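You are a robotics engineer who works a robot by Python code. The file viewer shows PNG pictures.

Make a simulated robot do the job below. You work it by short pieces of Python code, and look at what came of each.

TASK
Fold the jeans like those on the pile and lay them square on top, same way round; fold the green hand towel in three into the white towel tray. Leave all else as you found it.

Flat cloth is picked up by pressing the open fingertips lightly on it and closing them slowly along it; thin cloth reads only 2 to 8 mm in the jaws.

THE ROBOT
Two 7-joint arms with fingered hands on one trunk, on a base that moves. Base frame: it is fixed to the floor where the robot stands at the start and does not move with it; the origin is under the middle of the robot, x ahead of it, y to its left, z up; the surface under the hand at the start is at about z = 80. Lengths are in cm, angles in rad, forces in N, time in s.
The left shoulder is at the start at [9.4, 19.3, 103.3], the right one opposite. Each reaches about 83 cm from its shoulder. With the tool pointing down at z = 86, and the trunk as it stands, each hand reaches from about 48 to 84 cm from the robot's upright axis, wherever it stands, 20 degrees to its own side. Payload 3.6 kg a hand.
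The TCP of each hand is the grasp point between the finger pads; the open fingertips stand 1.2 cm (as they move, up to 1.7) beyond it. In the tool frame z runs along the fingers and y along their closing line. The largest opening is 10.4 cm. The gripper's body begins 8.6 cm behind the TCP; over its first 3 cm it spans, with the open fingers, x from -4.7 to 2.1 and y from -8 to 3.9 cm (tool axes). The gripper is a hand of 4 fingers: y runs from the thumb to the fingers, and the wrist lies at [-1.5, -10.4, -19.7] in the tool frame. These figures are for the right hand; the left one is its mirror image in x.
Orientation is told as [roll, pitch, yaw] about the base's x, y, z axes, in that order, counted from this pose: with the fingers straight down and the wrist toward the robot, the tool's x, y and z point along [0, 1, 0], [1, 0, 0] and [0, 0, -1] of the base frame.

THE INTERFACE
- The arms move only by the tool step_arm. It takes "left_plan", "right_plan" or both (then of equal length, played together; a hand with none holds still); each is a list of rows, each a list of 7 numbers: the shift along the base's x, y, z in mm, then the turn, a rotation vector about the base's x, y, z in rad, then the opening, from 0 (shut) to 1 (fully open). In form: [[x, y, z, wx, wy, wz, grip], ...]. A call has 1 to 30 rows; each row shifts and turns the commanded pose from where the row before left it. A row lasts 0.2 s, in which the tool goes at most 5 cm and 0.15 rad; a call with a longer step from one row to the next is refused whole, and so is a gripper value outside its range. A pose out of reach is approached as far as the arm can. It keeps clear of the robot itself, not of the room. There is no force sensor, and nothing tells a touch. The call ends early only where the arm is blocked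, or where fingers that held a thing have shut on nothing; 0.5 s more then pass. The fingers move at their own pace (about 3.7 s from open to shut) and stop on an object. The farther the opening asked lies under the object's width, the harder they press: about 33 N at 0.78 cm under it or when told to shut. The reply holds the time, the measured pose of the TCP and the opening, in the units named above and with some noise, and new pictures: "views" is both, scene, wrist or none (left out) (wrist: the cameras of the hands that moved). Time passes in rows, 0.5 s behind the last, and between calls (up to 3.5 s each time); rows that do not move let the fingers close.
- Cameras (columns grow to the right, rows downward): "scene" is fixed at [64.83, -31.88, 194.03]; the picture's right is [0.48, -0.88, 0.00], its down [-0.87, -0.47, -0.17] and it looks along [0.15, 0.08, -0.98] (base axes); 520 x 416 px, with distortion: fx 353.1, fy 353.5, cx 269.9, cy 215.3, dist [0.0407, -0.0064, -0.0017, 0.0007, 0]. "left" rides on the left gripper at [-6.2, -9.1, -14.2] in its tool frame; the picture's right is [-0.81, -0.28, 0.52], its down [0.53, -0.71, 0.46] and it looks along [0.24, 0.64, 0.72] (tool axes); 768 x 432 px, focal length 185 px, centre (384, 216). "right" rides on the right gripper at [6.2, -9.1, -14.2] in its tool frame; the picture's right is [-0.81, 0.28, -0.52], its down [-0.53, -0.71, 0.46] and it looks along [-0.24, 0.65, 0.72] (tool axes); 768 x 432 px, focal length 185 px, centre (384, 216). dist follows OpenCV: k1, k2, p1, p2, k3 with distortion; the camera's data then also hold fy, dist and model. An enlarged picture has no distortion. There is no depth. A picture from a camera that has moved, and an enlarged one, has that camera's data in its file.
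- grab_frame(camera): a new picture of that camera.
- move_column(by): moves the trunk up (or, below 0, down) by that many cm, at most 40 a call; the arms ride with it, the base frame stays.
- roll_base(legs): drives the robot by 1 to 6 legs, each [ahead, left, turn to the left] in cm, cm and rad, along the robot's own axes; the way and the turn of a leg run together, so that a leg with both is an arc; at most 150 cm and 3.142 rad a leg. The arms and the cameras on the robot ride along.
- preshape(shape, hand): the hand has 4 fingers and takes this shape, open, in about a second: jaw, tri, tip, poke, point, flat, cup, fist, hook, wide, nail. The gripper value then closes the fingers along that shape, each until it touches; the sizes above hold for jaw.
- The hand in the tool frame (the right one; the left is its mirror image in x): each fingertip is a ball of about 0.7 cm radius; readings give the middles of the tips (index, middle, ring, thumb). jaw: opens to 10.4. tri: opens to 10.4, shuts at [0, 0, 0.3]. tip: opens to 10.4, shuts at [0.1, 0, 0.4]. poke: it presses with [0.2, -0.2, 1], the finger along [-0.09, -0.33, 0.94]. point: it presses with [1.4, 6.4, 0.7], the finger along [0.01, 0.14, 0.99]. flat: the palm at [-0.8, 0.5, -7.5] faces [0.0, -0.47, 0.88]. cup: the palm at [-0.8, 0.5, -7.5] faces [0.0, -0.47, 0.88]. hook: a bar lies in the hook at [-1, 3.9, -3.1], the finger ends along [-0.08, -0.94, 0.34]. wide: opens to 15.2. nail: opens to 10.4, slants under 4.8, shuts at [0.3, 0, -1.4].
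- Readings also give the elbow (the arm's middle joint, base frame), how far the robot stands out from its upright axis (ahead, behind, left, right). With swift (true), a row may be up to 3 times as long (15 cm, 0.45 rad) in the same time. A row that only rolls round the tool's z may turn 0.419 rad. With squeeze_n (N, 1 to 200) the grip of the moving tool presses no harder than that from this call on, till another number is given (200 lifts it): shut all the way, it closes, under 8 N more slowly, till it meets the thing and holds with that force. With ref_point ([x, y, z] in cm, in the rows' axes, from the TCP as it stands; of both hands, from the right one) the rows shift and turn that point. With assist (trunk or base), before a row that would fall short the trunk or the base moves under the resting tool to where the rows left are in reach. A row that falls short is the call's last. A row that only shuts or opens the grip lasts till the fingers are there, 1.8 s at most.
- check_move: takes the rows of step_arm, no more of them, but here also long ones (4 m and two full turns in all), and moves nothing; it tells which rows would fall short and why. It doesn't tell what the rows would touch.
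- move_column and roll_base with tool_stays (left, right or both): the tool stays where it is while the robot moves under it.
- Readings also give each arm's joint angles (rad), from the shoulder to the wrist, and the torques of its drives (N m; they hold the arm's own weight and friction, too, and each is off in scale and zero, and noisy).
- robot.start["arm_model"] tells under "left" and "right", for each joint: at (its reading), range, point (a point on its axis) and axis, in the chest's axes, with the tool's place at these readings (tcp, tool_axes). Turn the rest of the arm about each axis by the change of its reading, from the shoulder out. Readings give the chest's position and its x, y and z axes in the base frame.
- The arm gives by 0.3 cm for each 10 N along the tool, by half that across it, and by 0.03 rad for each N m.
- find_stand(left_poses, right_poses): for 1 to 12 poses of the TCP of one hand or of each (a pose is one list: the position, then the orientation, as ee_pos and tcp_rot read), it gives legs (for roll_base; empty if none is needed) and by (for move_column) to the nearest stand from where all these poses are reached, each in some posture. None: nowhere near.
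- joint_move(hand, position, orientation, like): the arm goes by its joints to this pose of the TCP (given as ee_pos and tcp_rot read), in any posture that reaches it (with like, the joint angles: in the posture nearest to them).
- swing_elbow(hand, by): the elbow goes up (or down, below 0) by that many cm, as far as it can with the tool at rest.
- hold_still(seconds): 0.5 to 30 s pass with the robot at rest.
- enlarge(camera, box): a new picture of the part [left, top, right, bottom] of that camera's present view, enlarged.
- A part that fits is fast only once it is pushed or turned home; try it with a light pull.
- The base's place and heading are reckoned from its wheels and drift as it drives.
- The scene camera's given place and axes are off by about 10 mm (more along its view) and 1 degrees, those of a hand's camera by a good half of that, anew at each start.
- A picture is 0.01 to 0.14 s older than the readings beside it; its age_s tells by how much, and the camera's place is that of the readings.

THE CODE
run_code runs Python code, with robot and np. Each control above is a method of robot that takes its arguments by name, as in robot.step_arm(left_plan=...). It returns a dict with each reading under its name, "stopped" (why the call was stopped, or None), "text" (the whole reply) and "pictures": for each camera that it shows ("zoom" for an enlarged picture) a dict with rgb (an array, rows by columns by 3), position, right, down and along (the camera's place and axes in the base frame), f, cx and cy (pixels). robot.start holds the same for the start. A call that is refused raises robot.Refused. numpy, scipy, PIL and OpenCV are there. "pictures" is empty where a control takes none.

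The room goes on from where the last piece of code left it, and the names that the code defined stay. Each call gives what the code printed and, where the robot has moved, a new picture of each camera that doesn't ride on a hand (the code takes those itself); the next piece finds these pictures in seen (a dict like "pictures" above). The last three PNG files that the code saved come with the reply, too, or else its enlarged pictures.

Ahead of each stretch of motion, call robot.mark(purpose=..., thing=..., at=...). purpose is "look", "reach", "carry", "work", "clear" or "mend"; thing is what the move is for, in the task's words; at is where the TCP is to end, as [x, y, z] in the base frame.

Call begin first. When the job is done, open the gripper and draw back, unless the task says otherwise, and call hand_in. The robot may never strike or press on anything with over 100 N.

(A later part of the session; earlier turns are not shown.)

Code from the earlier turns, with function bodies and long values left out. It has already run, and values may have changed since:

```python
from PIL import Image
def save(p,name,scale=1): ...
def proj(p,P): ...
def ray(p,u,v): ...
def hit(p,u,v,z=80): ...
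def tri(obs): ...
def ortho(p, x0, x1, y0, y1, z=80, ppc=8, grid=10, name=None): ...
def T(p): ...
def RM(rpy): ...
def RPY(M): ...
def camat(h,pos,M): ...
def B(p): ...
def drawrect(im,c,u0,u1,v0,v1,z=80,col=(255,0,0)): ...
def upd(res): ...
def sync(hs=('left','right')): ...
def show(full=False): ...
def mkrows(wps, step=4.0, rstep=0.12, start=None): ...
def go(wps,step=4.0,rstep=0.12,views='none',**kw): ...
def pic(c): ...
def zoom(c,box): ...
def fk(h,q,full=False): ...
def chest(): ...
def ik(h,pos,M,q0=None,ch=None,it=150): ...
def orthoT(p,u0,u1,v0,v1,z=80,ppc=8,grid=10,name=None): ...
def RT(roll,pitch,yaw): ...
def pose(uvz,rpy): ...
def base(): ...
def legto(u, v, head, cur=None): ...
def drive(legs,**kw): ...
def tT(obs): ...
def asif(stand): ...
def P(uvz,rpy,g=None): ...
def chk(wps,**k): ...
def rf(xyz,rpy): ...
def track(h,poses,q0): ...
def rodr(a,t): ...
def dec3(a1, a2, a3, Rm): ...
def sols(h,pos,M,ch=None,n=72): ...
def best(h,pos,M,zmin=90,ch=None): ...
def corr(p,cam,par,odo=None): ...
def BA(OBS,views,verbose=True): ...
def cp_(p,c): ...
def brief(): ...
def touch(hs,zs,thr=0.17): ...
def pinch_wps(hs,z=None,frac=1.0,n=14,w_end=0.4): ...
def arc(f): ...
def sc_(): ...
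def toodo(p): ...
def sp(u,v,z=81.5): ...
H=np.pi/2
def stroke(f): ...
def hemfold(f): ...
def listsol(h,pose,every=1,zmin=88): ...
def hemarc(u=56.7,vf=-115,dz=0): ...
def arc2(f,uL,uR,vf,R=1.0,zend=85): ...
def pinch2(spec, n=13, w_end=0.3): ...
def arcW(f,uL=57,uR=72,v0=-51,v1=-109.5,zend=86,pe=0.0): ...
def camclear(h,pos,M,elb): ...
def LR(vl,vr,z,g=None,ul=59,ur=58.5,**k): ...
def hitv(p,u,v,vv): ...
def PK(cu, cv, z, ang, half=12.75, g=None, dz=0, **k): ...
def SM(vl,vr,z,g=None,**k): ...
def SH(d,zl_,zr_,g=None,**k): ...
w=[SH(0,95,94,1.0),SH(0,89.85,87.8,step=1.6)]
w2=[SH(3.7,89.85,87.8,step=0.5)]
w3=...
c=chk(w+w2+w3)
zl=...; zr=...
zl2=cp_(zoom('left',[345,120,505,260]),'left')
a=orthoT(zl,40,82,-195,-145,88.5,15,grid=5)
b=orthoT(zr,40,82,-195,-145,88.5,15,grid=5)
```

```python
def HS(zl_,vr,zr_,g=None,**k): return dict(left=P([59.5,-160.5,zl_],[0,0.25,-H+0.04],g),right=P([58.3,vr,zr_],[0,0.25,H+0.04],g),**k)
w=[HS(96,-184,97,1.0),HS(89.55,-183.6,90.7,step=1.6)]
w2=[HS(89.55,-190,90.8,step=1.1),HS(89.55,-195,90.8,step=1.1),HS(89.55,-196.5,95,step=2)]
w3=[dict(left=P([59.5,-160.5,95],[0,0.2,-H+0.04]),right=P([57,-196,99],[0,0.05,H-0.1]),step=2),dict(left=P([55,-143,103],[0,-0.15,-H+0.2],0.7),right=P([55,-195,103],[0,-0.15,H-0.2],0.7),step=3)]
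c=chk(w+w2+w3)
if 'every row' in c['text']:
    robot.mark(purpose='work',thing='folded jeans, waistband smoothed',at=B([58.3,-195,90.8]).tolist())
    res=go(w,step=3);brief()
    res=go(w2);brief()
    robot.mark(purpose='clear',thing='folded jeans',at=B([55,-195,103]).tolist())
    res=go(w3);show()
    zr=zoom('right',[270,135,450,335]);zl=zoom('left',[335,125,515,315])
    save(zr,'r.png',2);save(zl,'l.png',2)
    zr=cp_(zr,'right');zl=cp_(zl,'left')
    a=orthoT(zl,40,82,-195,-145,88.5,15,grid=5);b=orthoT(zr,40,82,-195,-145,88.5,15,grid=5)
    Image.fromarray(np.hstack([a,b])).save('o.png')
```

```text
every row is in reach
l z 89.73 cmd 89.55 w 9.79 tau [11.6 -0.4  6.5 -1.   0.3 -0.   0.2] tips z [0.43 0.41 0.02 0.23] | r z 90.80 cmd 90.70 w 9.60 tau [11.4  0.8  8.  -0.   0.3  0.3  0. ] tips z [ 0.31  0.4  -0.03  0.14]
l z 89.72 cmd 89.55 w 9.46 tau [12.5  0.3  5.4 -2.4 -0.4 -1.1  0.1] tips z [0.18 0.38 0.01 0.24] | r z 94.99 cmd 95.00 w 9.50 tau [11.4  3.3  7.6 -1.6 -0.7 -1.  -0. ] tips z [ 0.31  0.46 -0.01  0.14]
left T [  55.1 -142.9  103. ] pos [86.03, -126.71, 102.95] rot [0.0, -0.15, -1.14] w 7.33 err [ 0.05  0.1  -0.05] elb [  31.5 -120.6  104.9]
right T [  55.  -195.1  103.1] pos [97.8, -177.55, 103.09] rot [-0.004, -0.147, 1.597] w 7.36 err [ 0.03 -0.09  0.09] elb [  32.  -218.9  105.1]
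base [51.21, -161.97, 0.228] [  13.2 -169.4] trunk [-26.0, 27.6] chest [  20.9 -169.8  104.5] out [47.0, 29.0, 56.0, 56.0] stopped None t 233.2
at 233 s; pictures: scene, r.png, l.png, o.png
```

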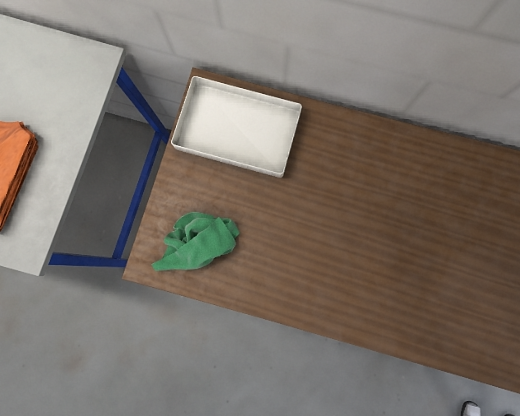

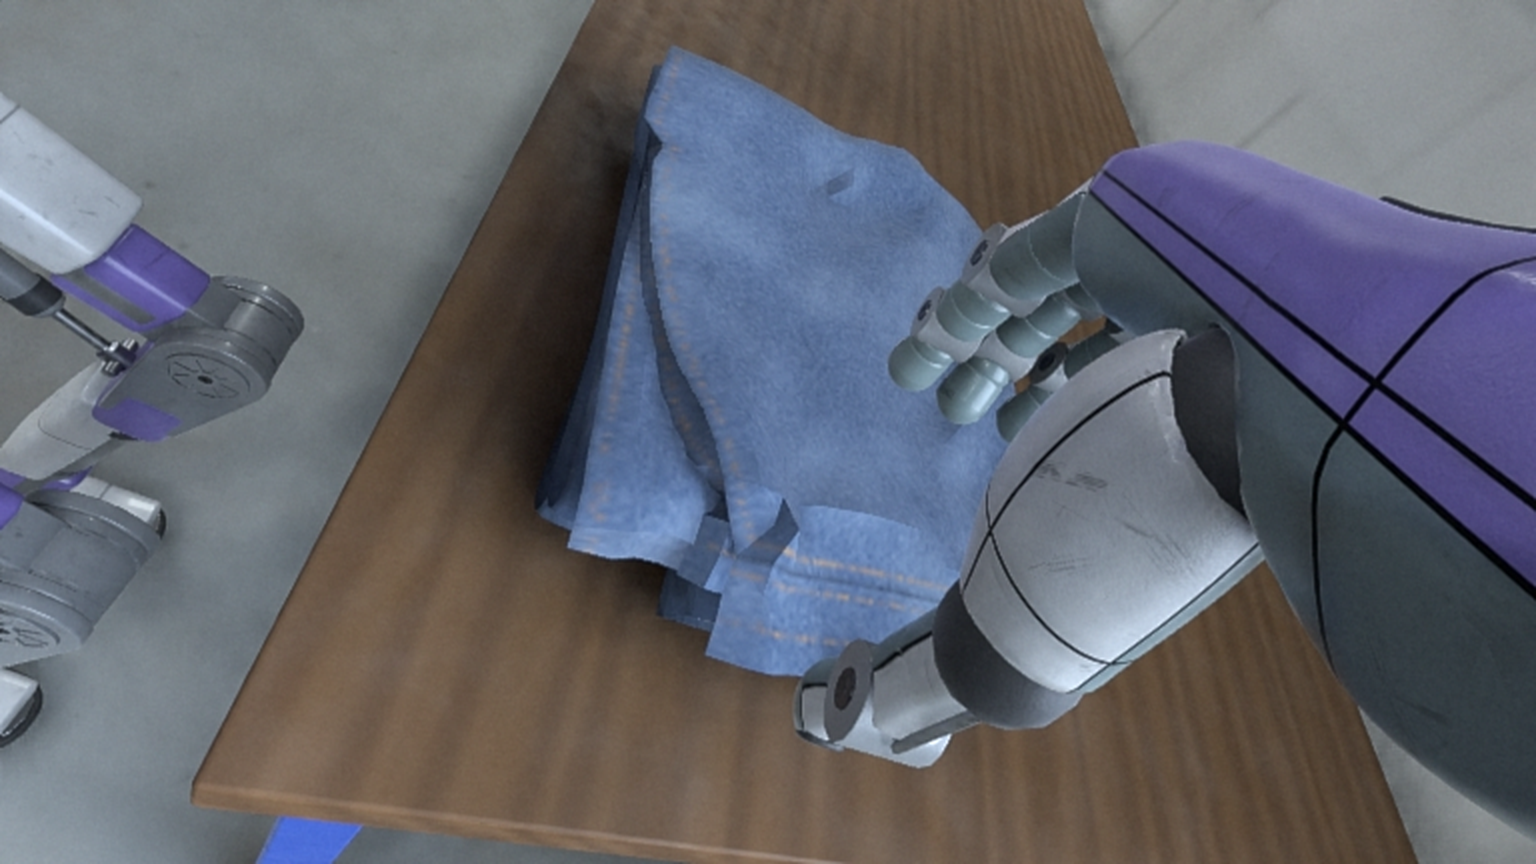

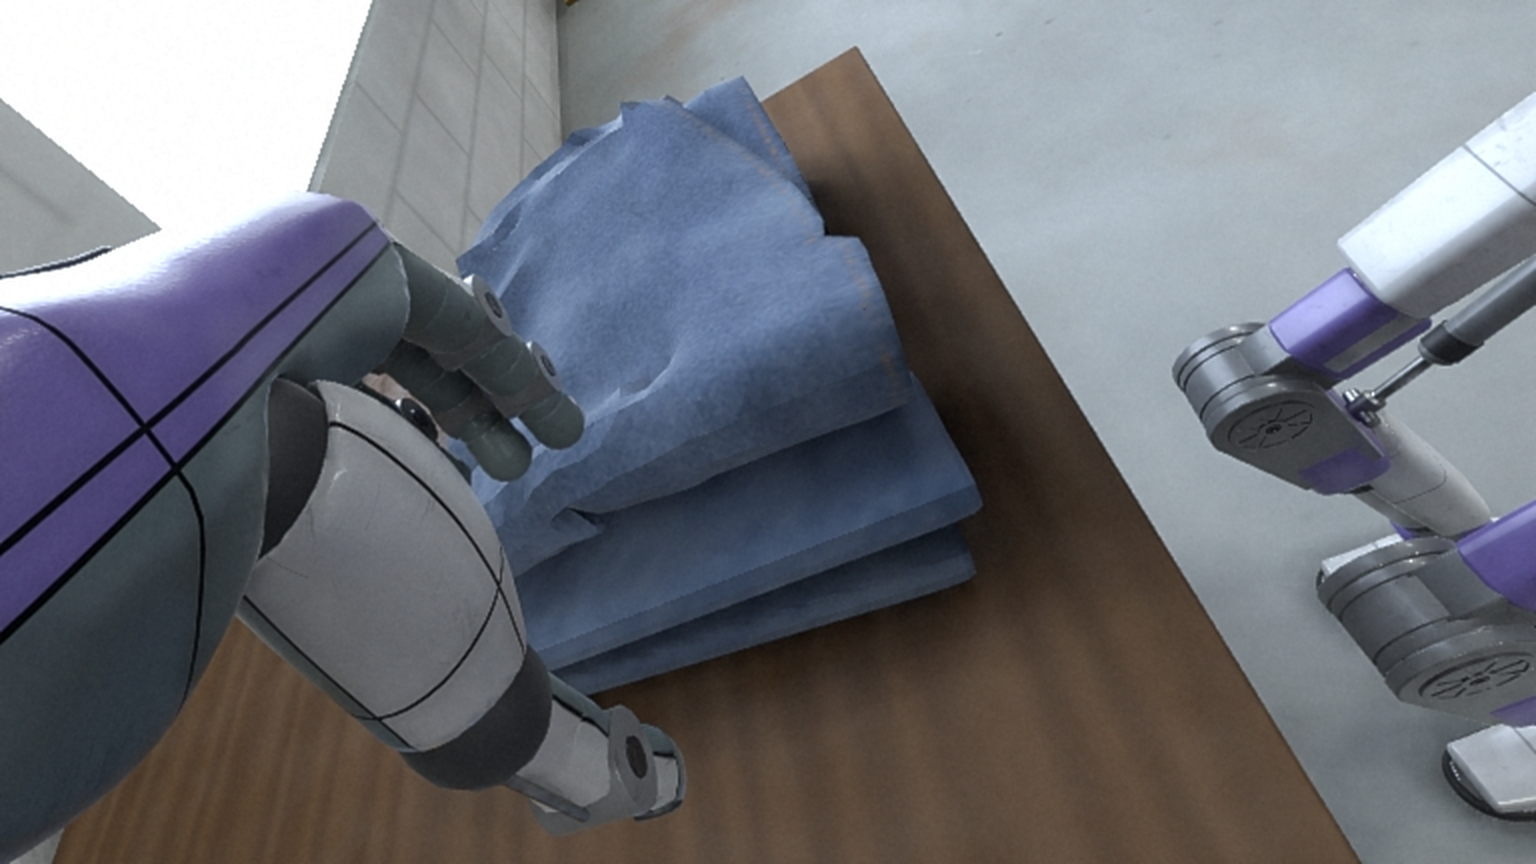

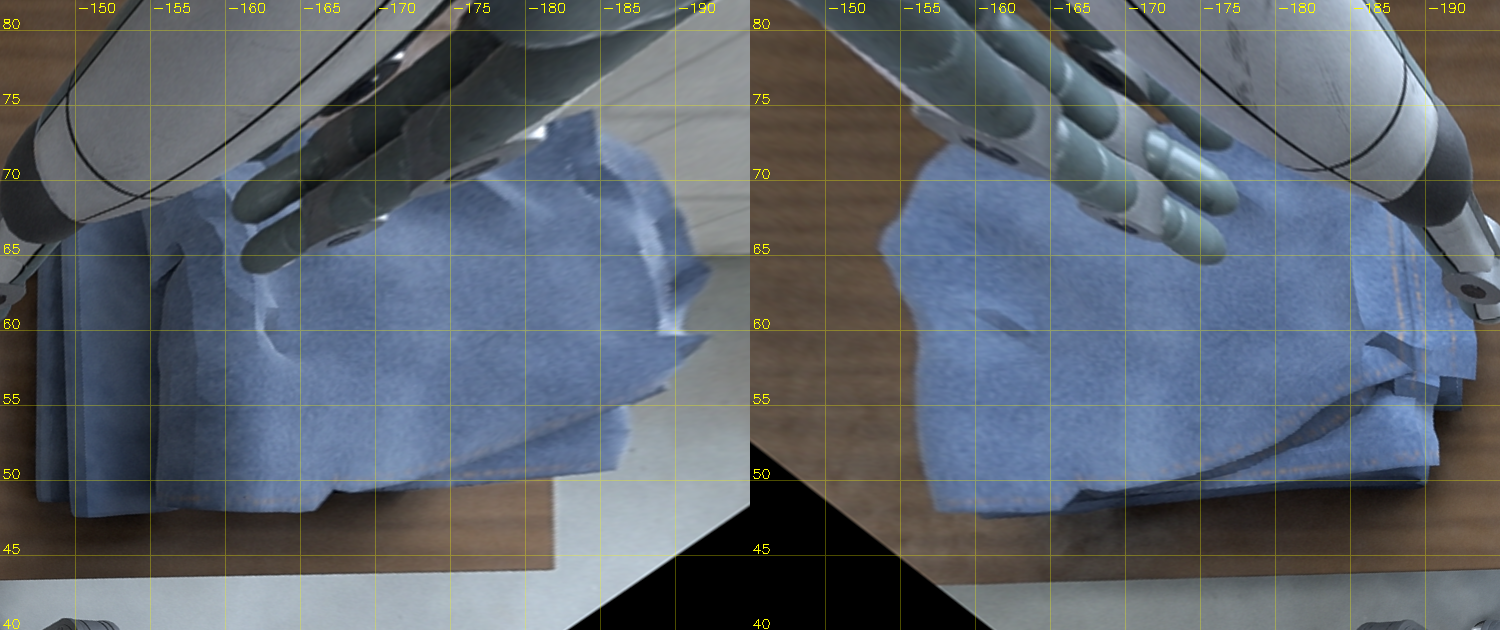

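```python
pl=pic('left'); pr=pic('right')
zl_=zoom('left',[335,125,515,315]); zr_=zoom('right',[270,135,450,335])
save(pl,'a_l.png',2); save(zl_,'a_zl.png',1); save(zr_,'a_zr.png',1)
brief()
import inspect
```

```text
l z 102.95 cmd 103.00 w 7.33 tau [ 8.4 -0.   7.8 -2.9  0.6  0.8  0.1] tips z [ 0.38  0.35 -0.01  0.31] | r z 103.09 cmd 103.00 w 7.36 tau [ 7.7  0.1  7.1 -1.1  0.6  0.6 -0. ] tips z [0.39 0.39 0.07 0.42]
at 233 s; pictures: a_l.png, a_zl.png, a_zr.png
```

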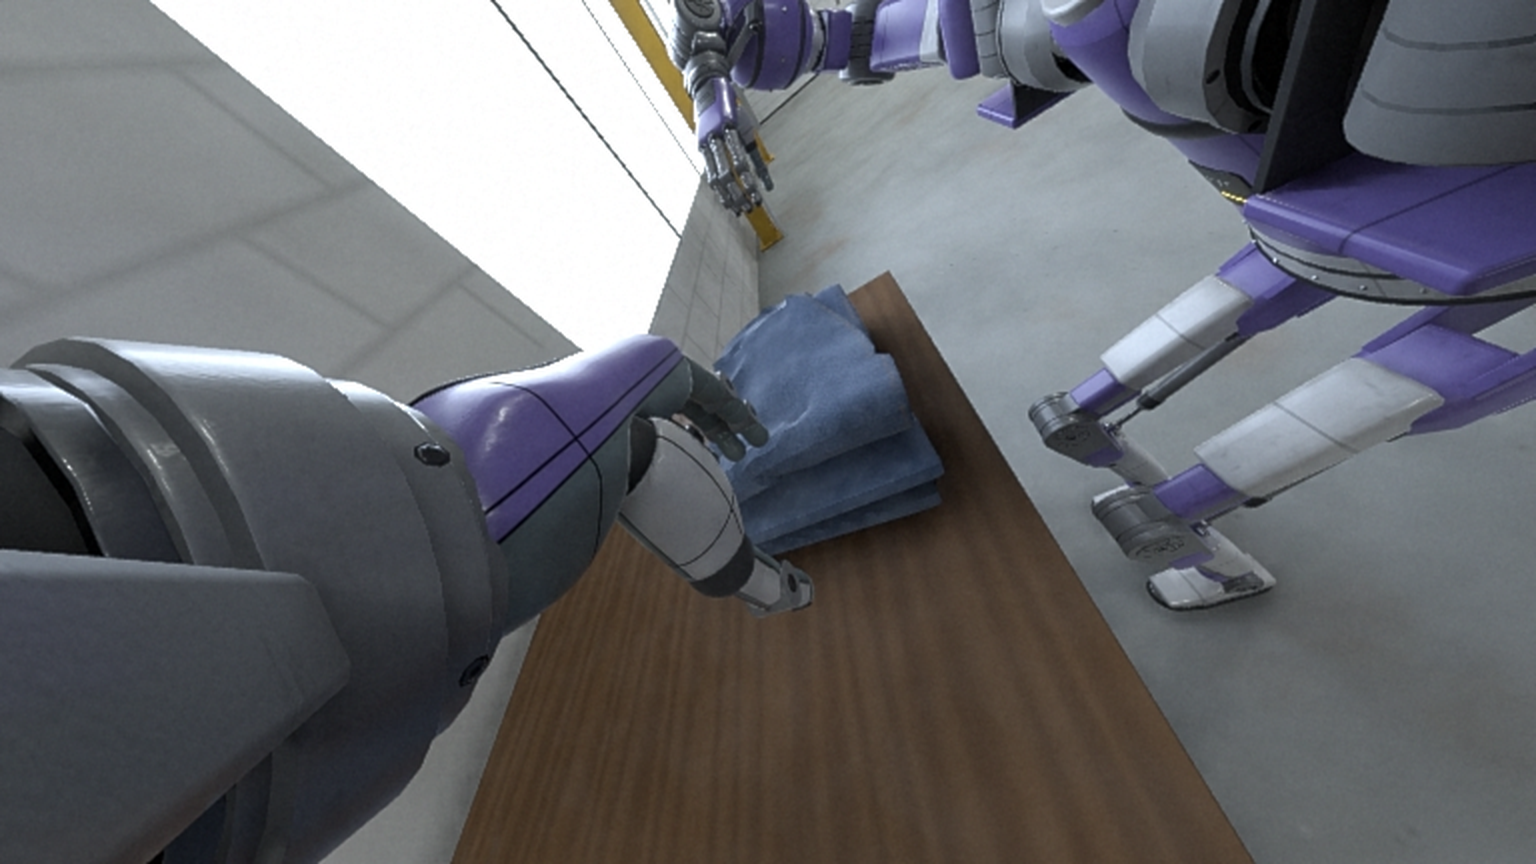

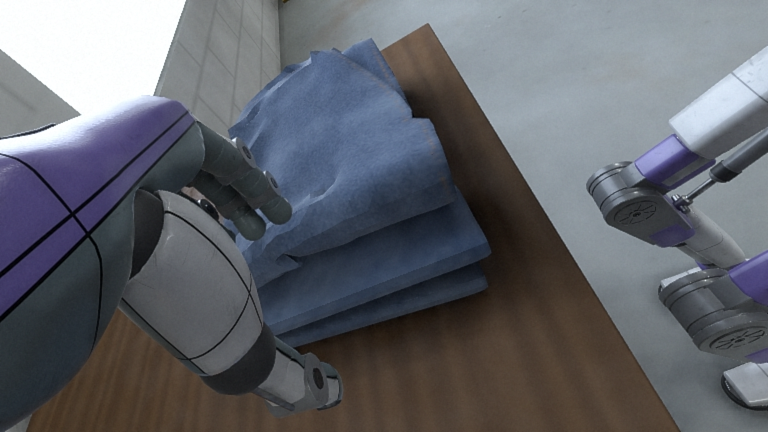

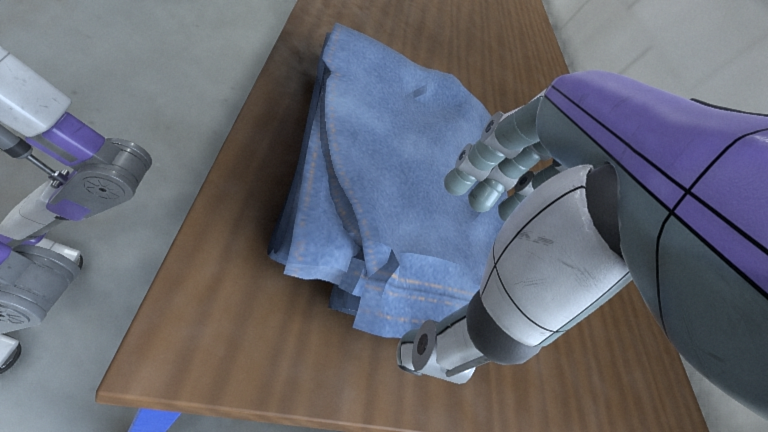

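```python
z2=zoom('left',[350,180,490,290])
save(z2,'b_z.png',2)
orthoT(z2,42,82,-175,-140,z=85.5,ppc=22,grid=5,name='b_o1.png')
orthoT(zr_,42,82,-200,-145,z=88,ppc=18,grid=5,name='b_o2.png')
```

```text
at 233 s; pictures: b_z.png, b_o1.png, b_o2.png
```

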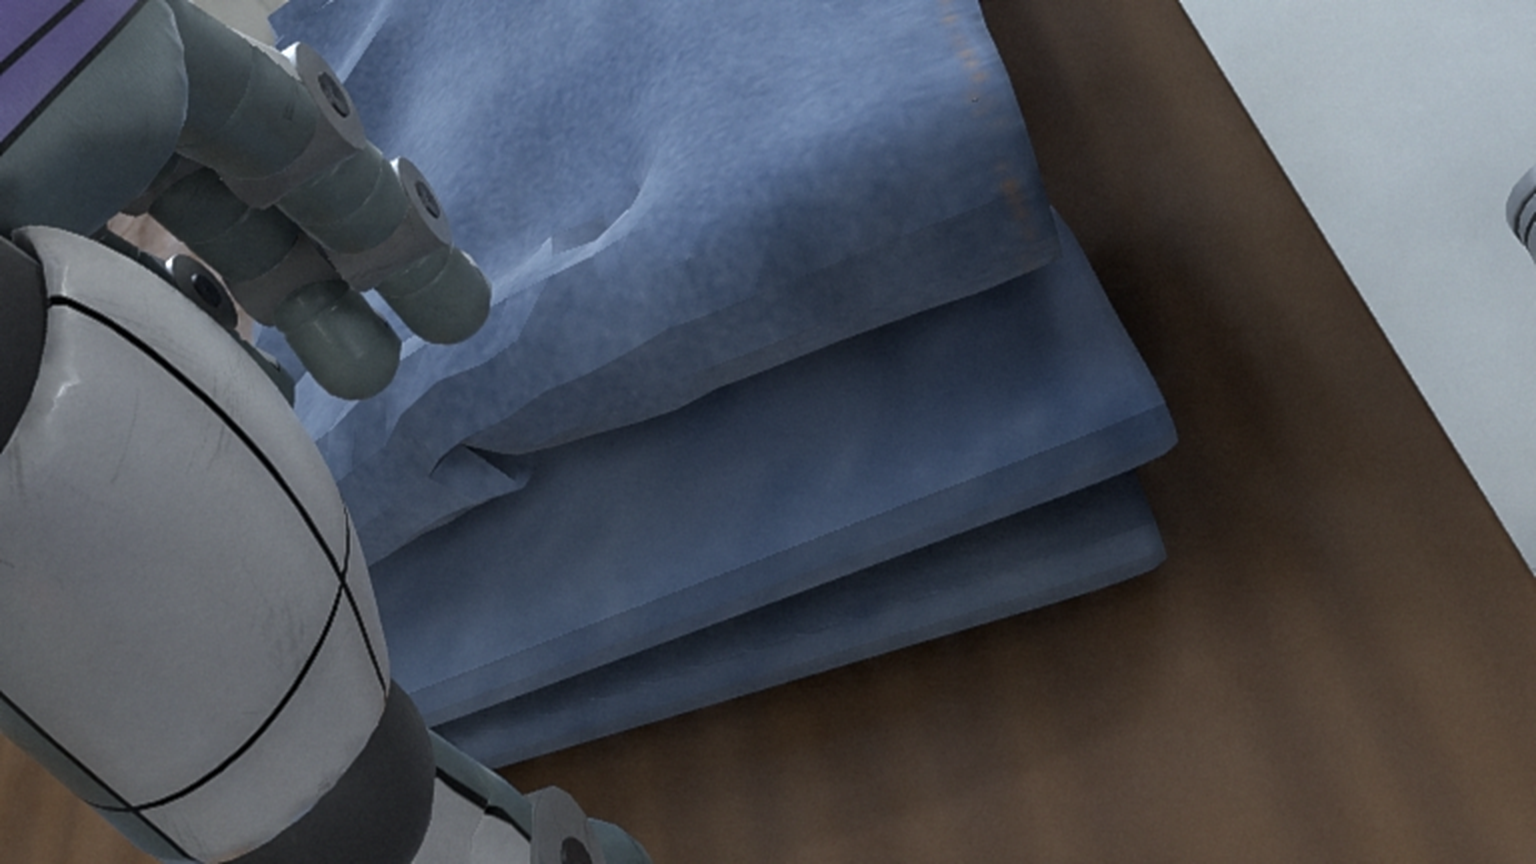

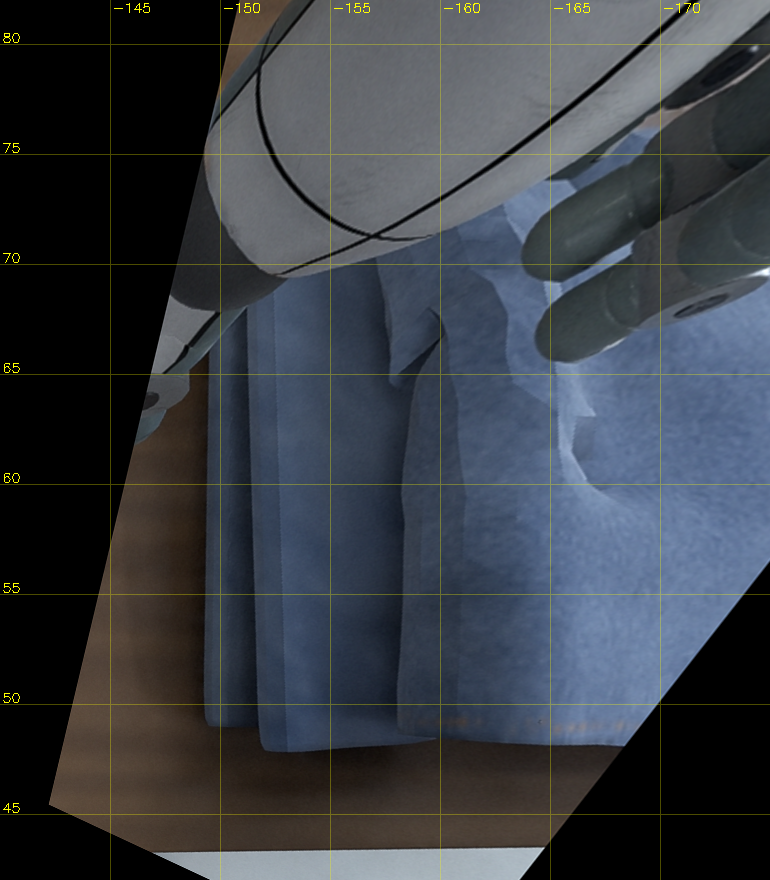

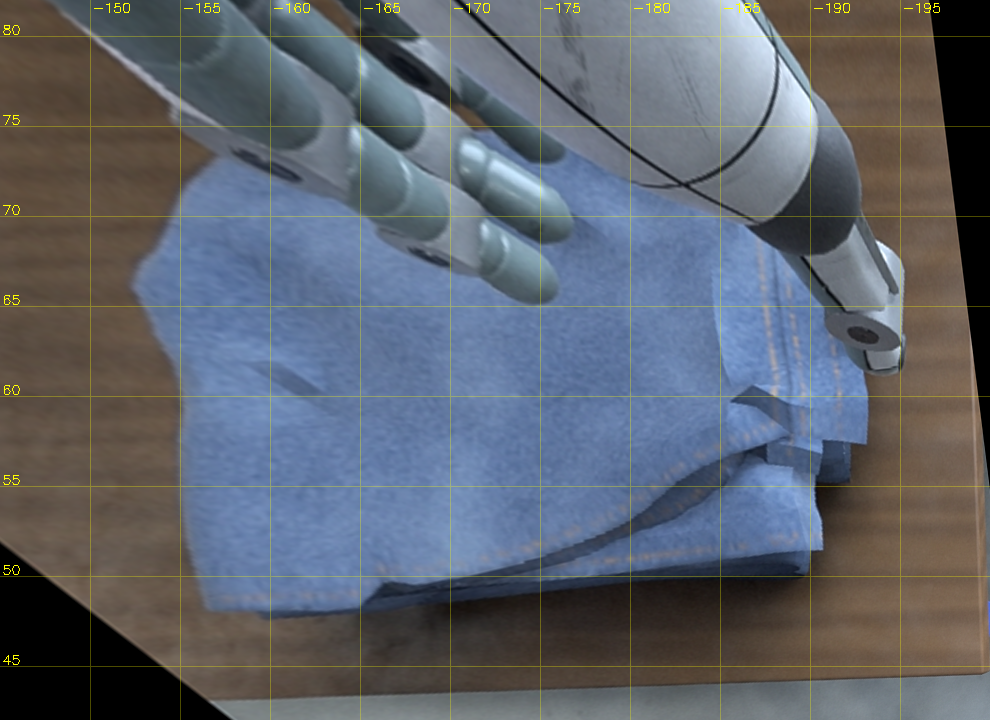

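```python
for pit,yw in((-0.7,-H+0.1),(-0.6,-H+0.15),(-0.5,-H+0.1)):
    print(pit,yw)
    wp=[dict(left=P([59.5,-152,93],[0,pit,yw],0.72)),dict(left=P([60,-160.5,89.8],[0,pit,yw],0.72)),dict(left=P([60,-158.4,88.1],[0,pit,yw],0.0)),dict(left=P([60,-154,88.5],[0,pit,yw],0.0)),dict(left=P([60,-148,92],[0,pit,yw],0.6))]
    c=chk(wp)
show(True)
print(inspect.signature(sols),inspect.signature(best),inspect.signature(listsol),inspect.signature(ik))
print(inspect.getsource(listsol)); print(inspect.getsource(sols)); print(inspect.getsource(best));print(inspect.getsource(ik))
```

```text
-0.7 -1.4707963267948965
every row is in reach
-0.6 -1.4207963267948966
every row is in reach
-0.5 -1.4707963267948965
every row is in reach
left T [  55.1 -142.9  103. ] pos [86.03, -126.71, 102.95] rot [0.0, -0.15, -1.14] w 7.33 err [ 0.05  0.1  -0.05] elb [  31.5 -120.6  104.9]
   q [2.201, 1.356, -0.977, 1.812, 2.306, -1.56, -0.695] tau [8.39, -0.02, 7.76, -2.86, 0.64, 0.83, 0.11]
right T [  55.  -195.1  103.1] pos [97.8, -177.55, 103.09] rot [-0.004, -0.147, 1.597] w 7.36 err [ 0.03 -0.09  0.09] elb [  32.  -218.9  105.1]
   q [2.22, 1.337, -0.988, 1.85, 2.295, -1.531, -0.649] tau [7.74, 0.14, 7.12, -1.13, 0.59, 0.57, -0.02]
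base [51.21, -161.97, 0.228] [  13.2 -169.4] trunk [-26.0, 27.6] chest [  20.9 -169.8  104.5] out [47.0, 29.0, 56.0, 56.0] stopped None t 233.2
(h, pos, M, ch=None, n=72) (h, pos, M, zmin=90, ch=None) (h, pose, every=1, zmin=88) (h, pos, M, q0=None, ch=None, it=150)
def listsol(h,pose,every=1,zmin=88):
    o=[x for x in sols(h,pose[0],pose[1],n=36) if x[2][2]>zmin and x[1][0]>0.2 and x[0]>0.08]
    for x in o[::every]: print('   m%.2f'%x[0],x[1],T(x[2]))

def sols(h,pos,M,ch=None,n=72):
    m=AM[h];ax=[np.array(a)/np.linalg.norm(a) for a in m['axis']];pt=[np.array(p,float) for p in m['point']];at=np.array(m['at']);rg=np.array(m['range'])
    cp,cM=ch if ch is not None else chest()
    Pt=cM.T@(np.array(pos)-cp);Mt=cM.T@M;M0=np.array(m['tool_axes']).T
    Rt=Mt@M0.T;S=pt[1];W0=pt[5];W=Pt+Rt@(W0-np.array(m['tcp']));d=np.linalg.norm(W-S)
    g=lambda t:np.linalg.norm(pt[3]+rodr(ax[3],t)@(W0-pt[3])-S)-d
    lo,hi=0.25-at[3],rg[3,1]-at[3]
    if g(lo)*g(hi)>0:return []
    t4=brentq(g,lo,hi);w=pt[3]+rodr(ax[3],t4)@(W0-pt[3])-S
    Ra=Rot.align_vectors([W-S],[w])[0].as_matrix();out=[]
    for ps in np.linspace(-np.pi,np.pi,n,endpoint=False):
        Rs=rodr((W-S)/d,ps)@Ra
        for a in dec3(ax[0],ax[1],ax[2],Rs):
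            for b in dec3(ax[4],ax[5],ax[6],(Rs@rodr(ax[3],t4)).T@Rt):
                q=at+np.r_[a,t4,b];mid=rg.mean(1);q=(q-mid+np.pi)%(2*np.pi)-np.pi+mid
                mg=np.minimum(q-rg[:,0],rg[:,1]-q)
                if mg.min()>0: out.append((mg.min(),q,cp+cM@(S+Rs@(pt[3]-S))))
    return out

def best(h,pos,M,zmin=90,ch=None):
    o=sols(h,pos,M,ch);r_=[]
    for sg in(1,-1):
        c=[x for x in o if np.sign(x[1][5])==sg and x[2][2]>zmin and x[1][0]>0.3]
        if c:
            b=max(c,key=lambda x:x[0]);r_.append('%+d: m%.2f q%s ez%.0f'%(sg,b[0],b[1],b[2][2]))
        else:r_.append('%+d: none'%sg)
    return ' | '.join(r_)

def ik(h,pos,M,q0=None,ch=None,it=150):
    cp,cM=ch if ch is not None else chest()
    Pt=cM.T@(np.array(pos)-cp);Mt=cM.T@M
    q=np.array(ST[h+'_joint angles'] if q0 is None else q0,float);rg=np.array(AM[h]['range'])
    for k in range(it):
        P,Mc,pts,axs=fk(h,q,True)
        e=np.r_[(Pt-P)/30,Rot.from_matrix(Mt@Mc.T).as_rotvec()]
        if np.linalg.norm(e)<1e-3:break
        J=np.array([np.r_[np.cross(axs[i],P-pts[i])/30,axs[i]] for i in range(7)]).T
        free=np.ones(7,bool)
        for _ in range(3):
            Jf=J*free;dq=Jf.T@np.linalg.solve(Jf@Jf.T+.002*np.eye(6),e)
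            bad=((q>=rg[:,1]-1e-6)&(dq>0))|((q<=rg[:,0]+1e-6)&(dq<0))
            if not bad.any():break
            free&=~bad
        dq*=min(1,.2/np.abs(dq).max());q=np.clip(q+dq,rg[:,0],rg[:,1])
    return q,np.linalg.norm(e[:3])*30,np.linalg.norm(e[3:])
at 233 s; pictures: scene
```

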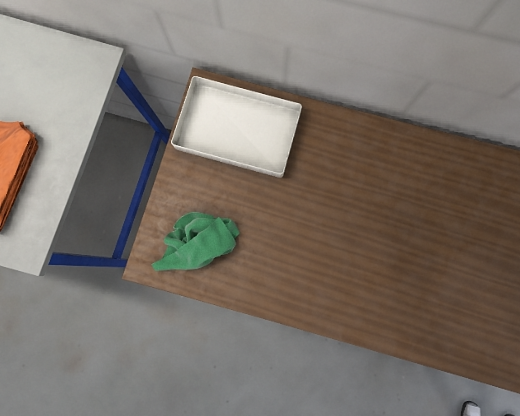

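```python
YW=-H+0.08
robot.mark(purpose='reach',thing='jeans (left fold of the packet)',at=list(map(float,B([60,-157.3,89.8]))))
go([dict(left=P([59.3,-151.5,93.5],[0,-0.65,YW],0.74)),dict(left=P([59.8,-157.0,89.9],[0,-0.7,YW],0.74),step=2)],step=3.5)
show(True)
pl=pic('left'); z2=zoom('left',[330,130,510,310]); zr2=zoom('right',[270,135,450,335])
save(pl,'a_l.png',2); save(z2,'a_zl.png',2); save(zr2,'a_zr.png',2)
```

```text
left T [  59.8 -156.9   89.8] pos [93.84, -139.3, 89.79] rot [-0.005, -0.7, -1.26] w 7.74 err [ 0.01  0.06 -0.11] elb [  34.4 -122.1   98.1]
   q [1.691, 1.225, -1.117, 1.874, 2.67, -0.909, -1.361] tau [10.18, 2.97, 9.45, 0.42, 0.88, 0.37, 0.12]
right T [  55.  -195.1  103.1] pos [97.79, -177.54, 103.08] rot [-0.002, -0.147, 1.597] w 7.15 err [ 0.02 -0.08  0.08] elb [  32.  -218.9  105.1]
   q [2.218, 1.337, -0.988, 1.85, 2.295, -1.531, -0.649] tau [8.14, 0.04, 7.07, -1.15, 0.58, 0.55, 0.01]
base [51.21, -161.97, 0.228] [  13.2 -169.4] trunk [-26.0, 27.6] chest [  20.9 -169.8  104.5] out [51.0, 29.0, 55.0, 56.0] stopped None t 235.5
at 235 s; pictures: scene, a_l.png, a_zl.png, a_zr.png
```

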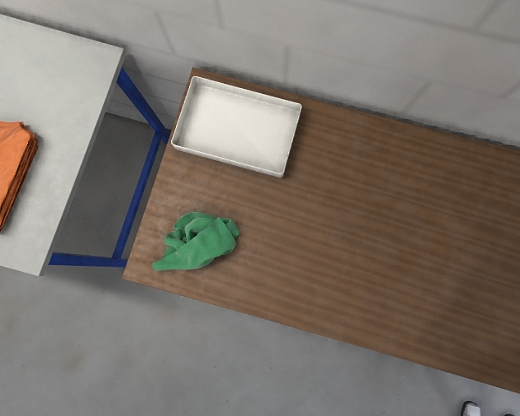

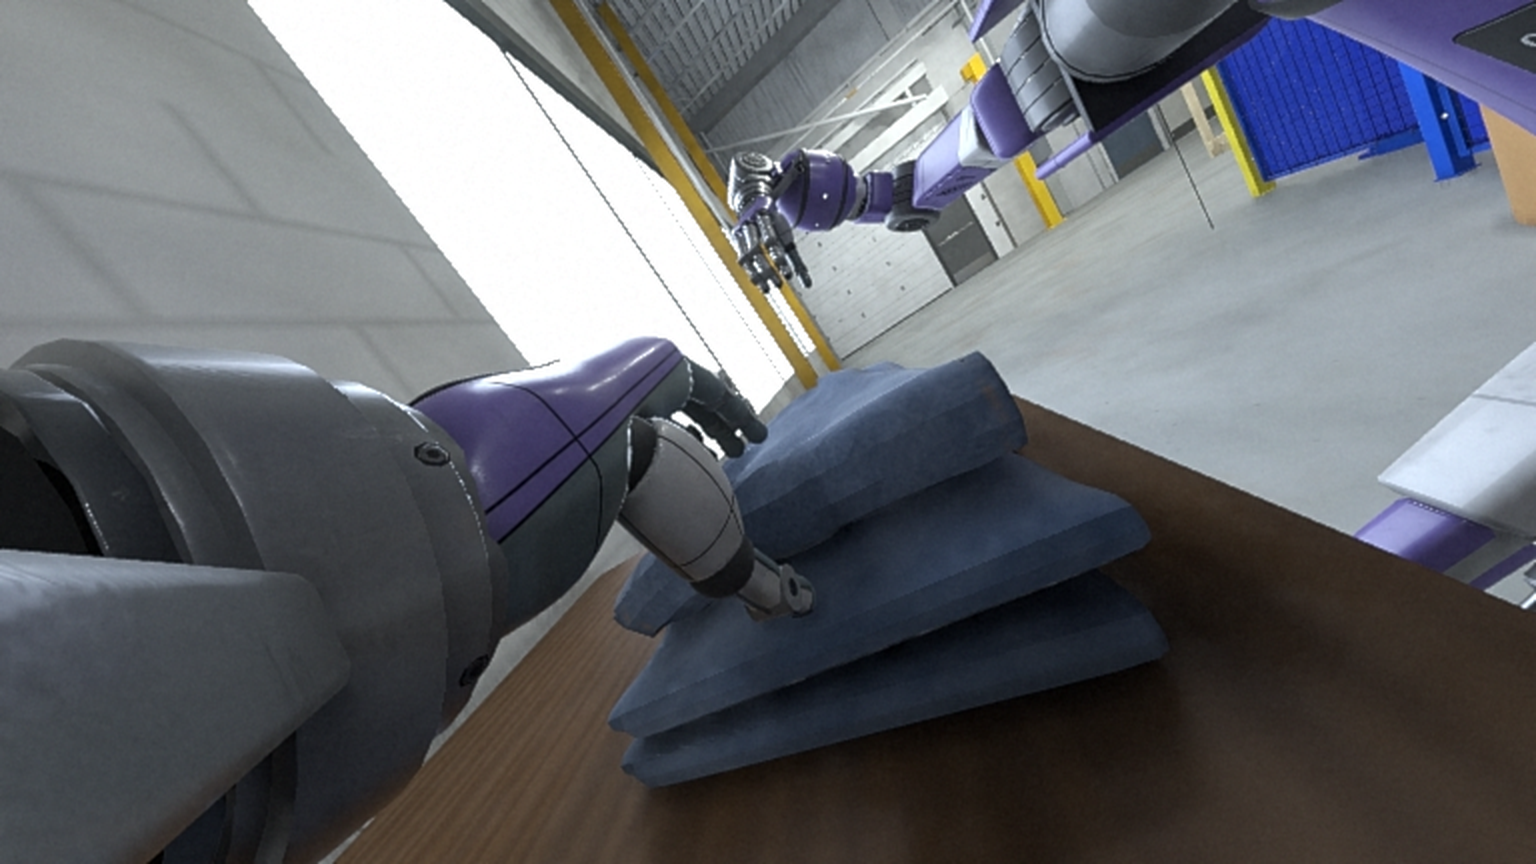

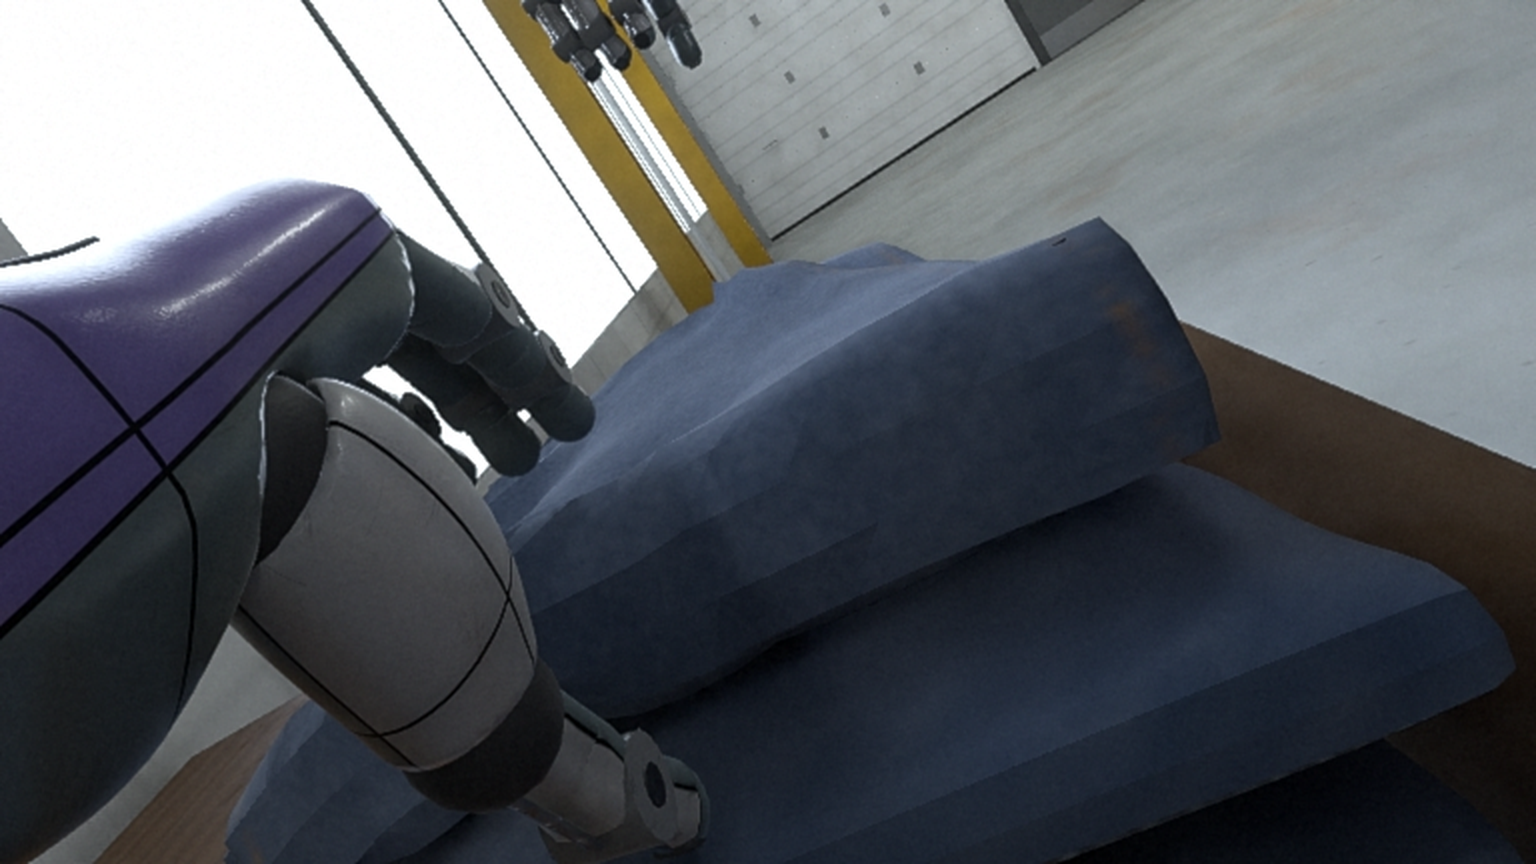

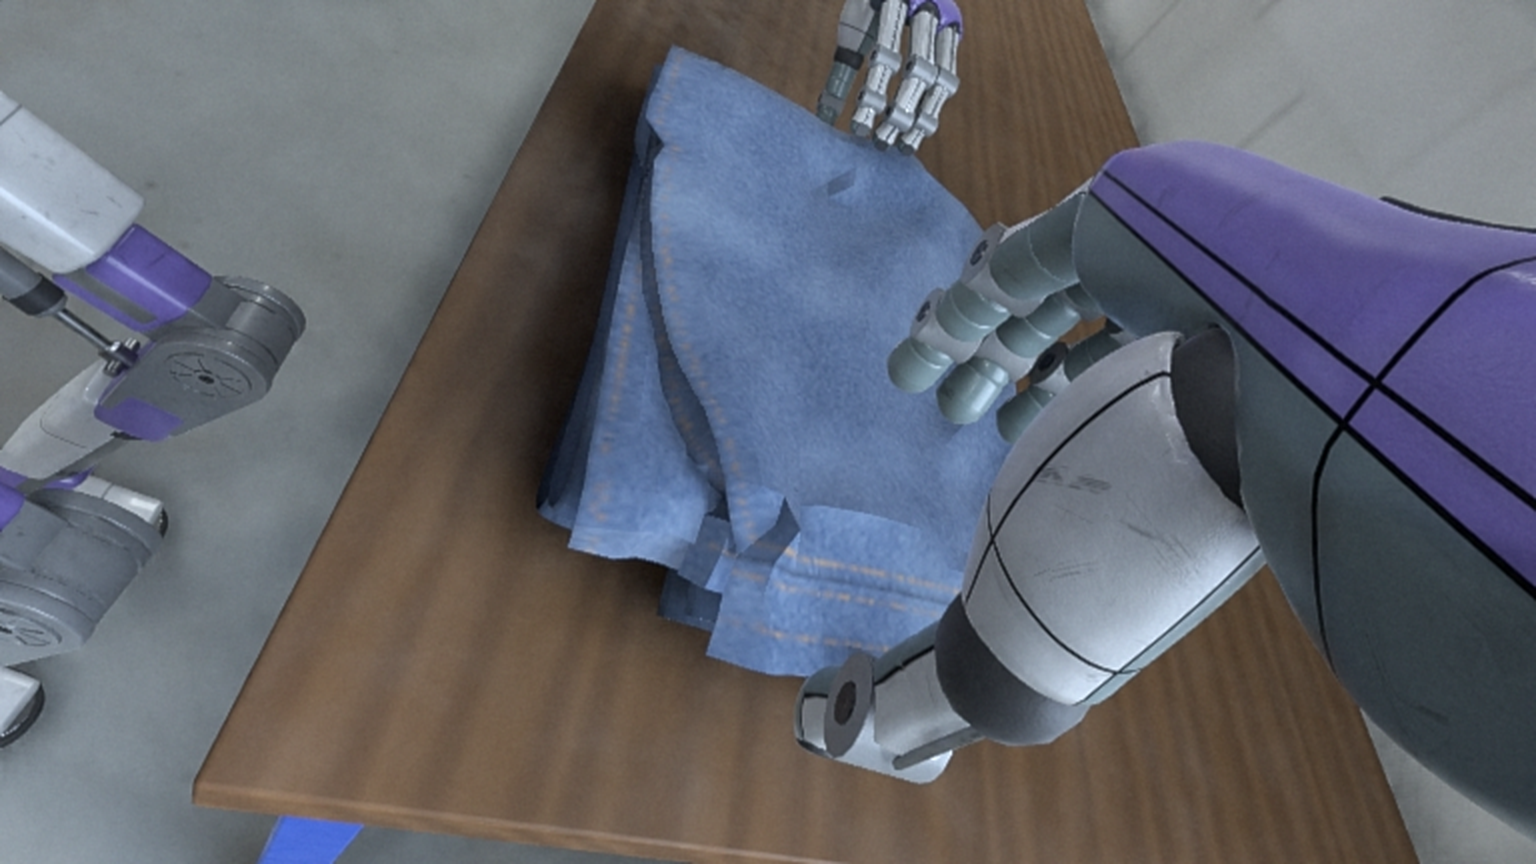

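```python
print('fold near bottom',tT([(z2,1221/2,438/2),(zl_,455,200)]))
print('fold near top',tT([(z2,1099/2,217/2),(zl_,431,120)]),tT([(z2,1099/2,217/2),(zr2,674/2,46/2)]))
print('pile corner',tT([(z2,1510/2,680/2),(zl_,491,254)]))
print('cam',T(z2['position']))
z3=zoom('left',[290,230,430,400]);save(z3,'b_z.png',2)
orthoT(pl,42,85,-170,-145,z=85.5,ppc=22,grid=5,name='b_o1.png')
for q in [(614,612),(622,628),(655,636),(670,622),(607,720),(621,765),(650,786),(1150,540),(1168,645)]:
    print(q,[T(hit(pl,q[0]/2,q[1]/2,z)).round(1) for z in(83,85.5,87)])
```

```text
fold near bottom (array([  48.9, -157.6,   86.2]), [0.04, 0.04])
fold near top (array([  47.6, -164.7,   89. ]), [0.4, 0.4]) (array([  48.2, -160.1,   90. ]), [0.06, 0.06])
pile corner (array([  48.2, -153.4,   83.4]), [0.2, 0.2])
cam [  52.4 -141.4   94.8]
(614, 612) [array([  88.4, -170. ,   83. ]), array([  80.8, -163.9,   85.5]), array([  76.2, -160.3,   87. ])]
(622, 628) [array([  83.6, -165.7,   83. ]), array([  77. , -160.6,   85.5]), array([  73. , -157.5,   87. ])]
(655, 636) [array([  76.7, -162. ,   83. ]), array([  71.5, -157.6,   85.5]), array([  68.5, -155. ,   87. ])]
(670, 622) [array([  75.6, -162.9,   83. ]), array([  70.7, -158.4,   85.5]), array([  67.7, -155.6,   87. ])]
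(607, 720) [array([  76.5, -155.6,   83. ]), array([  71.4, -152.6,   85.5]), array([  68.4, -150.8,   87. ])]
(621, 765) [array([  72.6, -152.4,   83. ]), array([  68.3, -150.1,   85.5]), array([  65.8, -148.7,   87. ])]
(650, 786) [array([  69.5, -151. ,   83. ]), array([  65.9, -149. ,   85.5]), array([  63.7, -147.7,   87. ])]
(1150, 540) [array([  48. , -154.2,   83. ]), array([  48.9, -151.5,   85.5]), array([  49.5, -149.8,   87. ])]
(1168, 645) [array([  50. , -150.8,   83. ]), array([  50.5, -148.8,   85.5]), array([  50.8, -147.6,   87. ])]
at 235 s; pictures: b_z.png, b_o1.png
```

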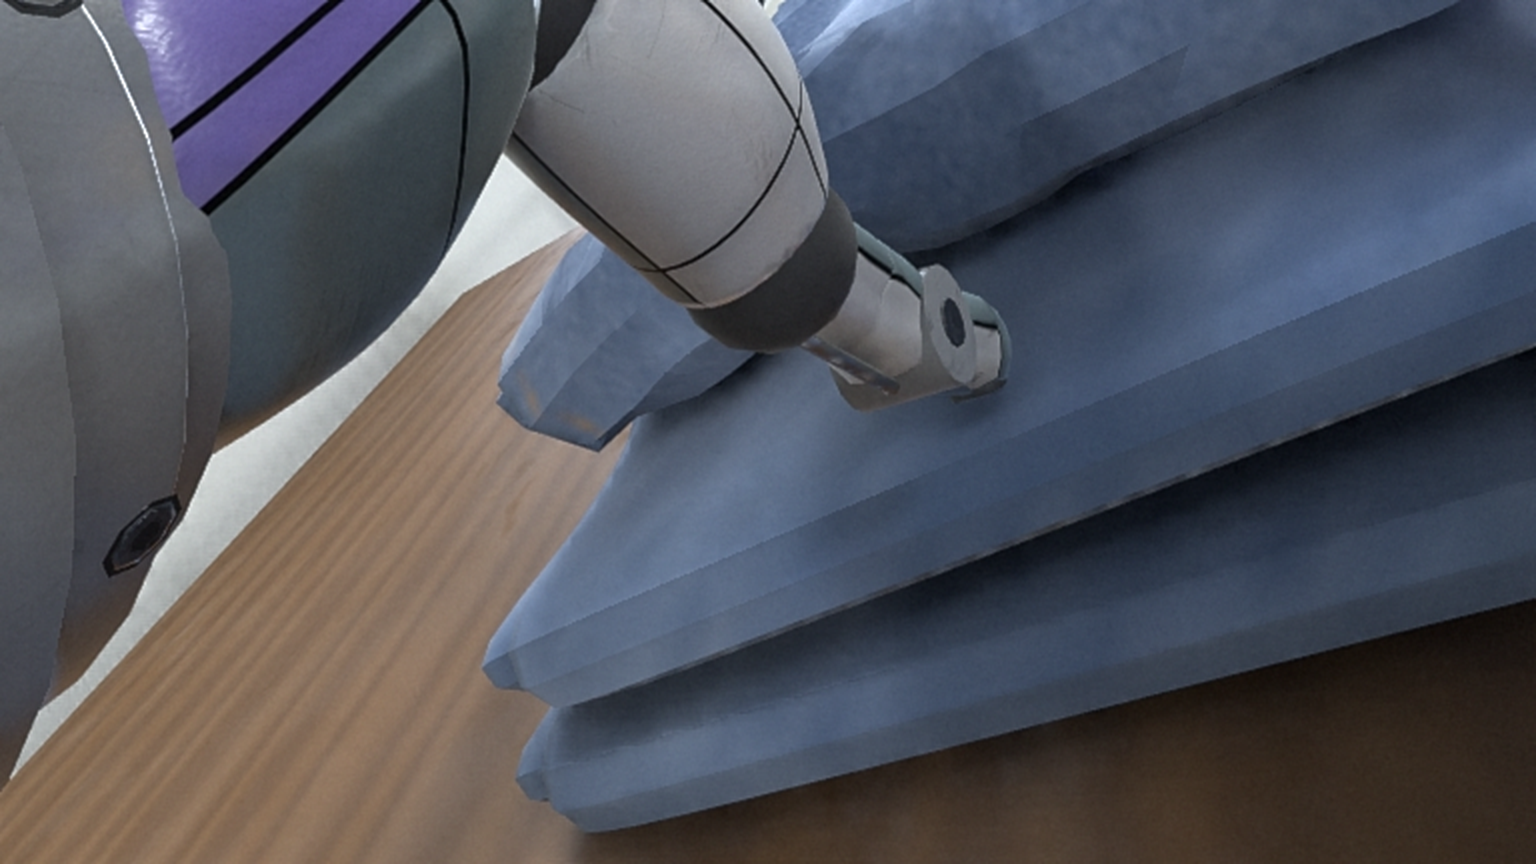

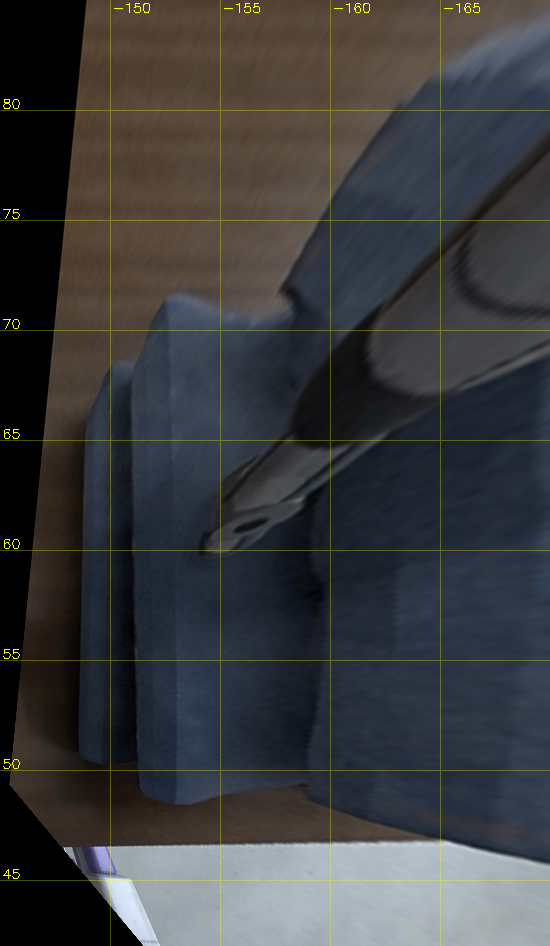

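```python
robot.mark(purpose='reach',thing='jeans (left fold of the packet)',at=list(map(float,B([60,-159.2,88.2]))))
go([dict(left=P([60.2,-161.6,89.9],[0,-0.7,YW],0.74),step=1.2),
    dict(left=P([60.1,-159.4,88.25],[0,-0.7,YW],0.0),n=13),dict(left=P([60.1,-159.4,88.25],[0,-0.7,YW],0.0),n=2)],squeeze_n=15)
show(True)
pl=pic('left'); z2=zoom('left',[310,130,510,350]); zr2=zoom('right',[270,135,450,335])
save(z2,'a_zl.png',2); save(zr2,'a_zr.png',2)
```

```text
left T [  60.1 -159.4   88.2] pos [94.63, -141.67, 88.23] rot [0.0, -0.703, -1.264] w 0.55 err [-0.03 -0.04 -0.02] elb [  35.7 -122.8   97.1]
   q [1.682, 1.171, -1.15, 1.89, 2.635, -0.84, -1.365] tau [10.12, 3.26, 8.05, -0.77, 0.22, 0.07, 0.13]
right T [  55.  -195.1  103.1] pos [97.78, -177.58, 103.07] rot [-0.002, -0.147, 1.597] w 7.15 err [ 0.01 -0.12  0.07] elb [  32.  -218.9  105.1]
   q [2.218, 1.337, -0.988, 1.85, 2.295, -1.531, -0.649] tau [8.21, -0.24, 7.18, -0.98, 0.55, 0.52, -0.01]
base [51.21, -161.97, 0.228] [  13.2 -169.4] trunk [-26.0, 27.6] chest [  20.8 -169.8  104.5] out [52.0, 29.0, 54.0, 56.0] stopped None t 239.7
at 240 s; pictures: scene, a_zl.png, a_zr.png
```

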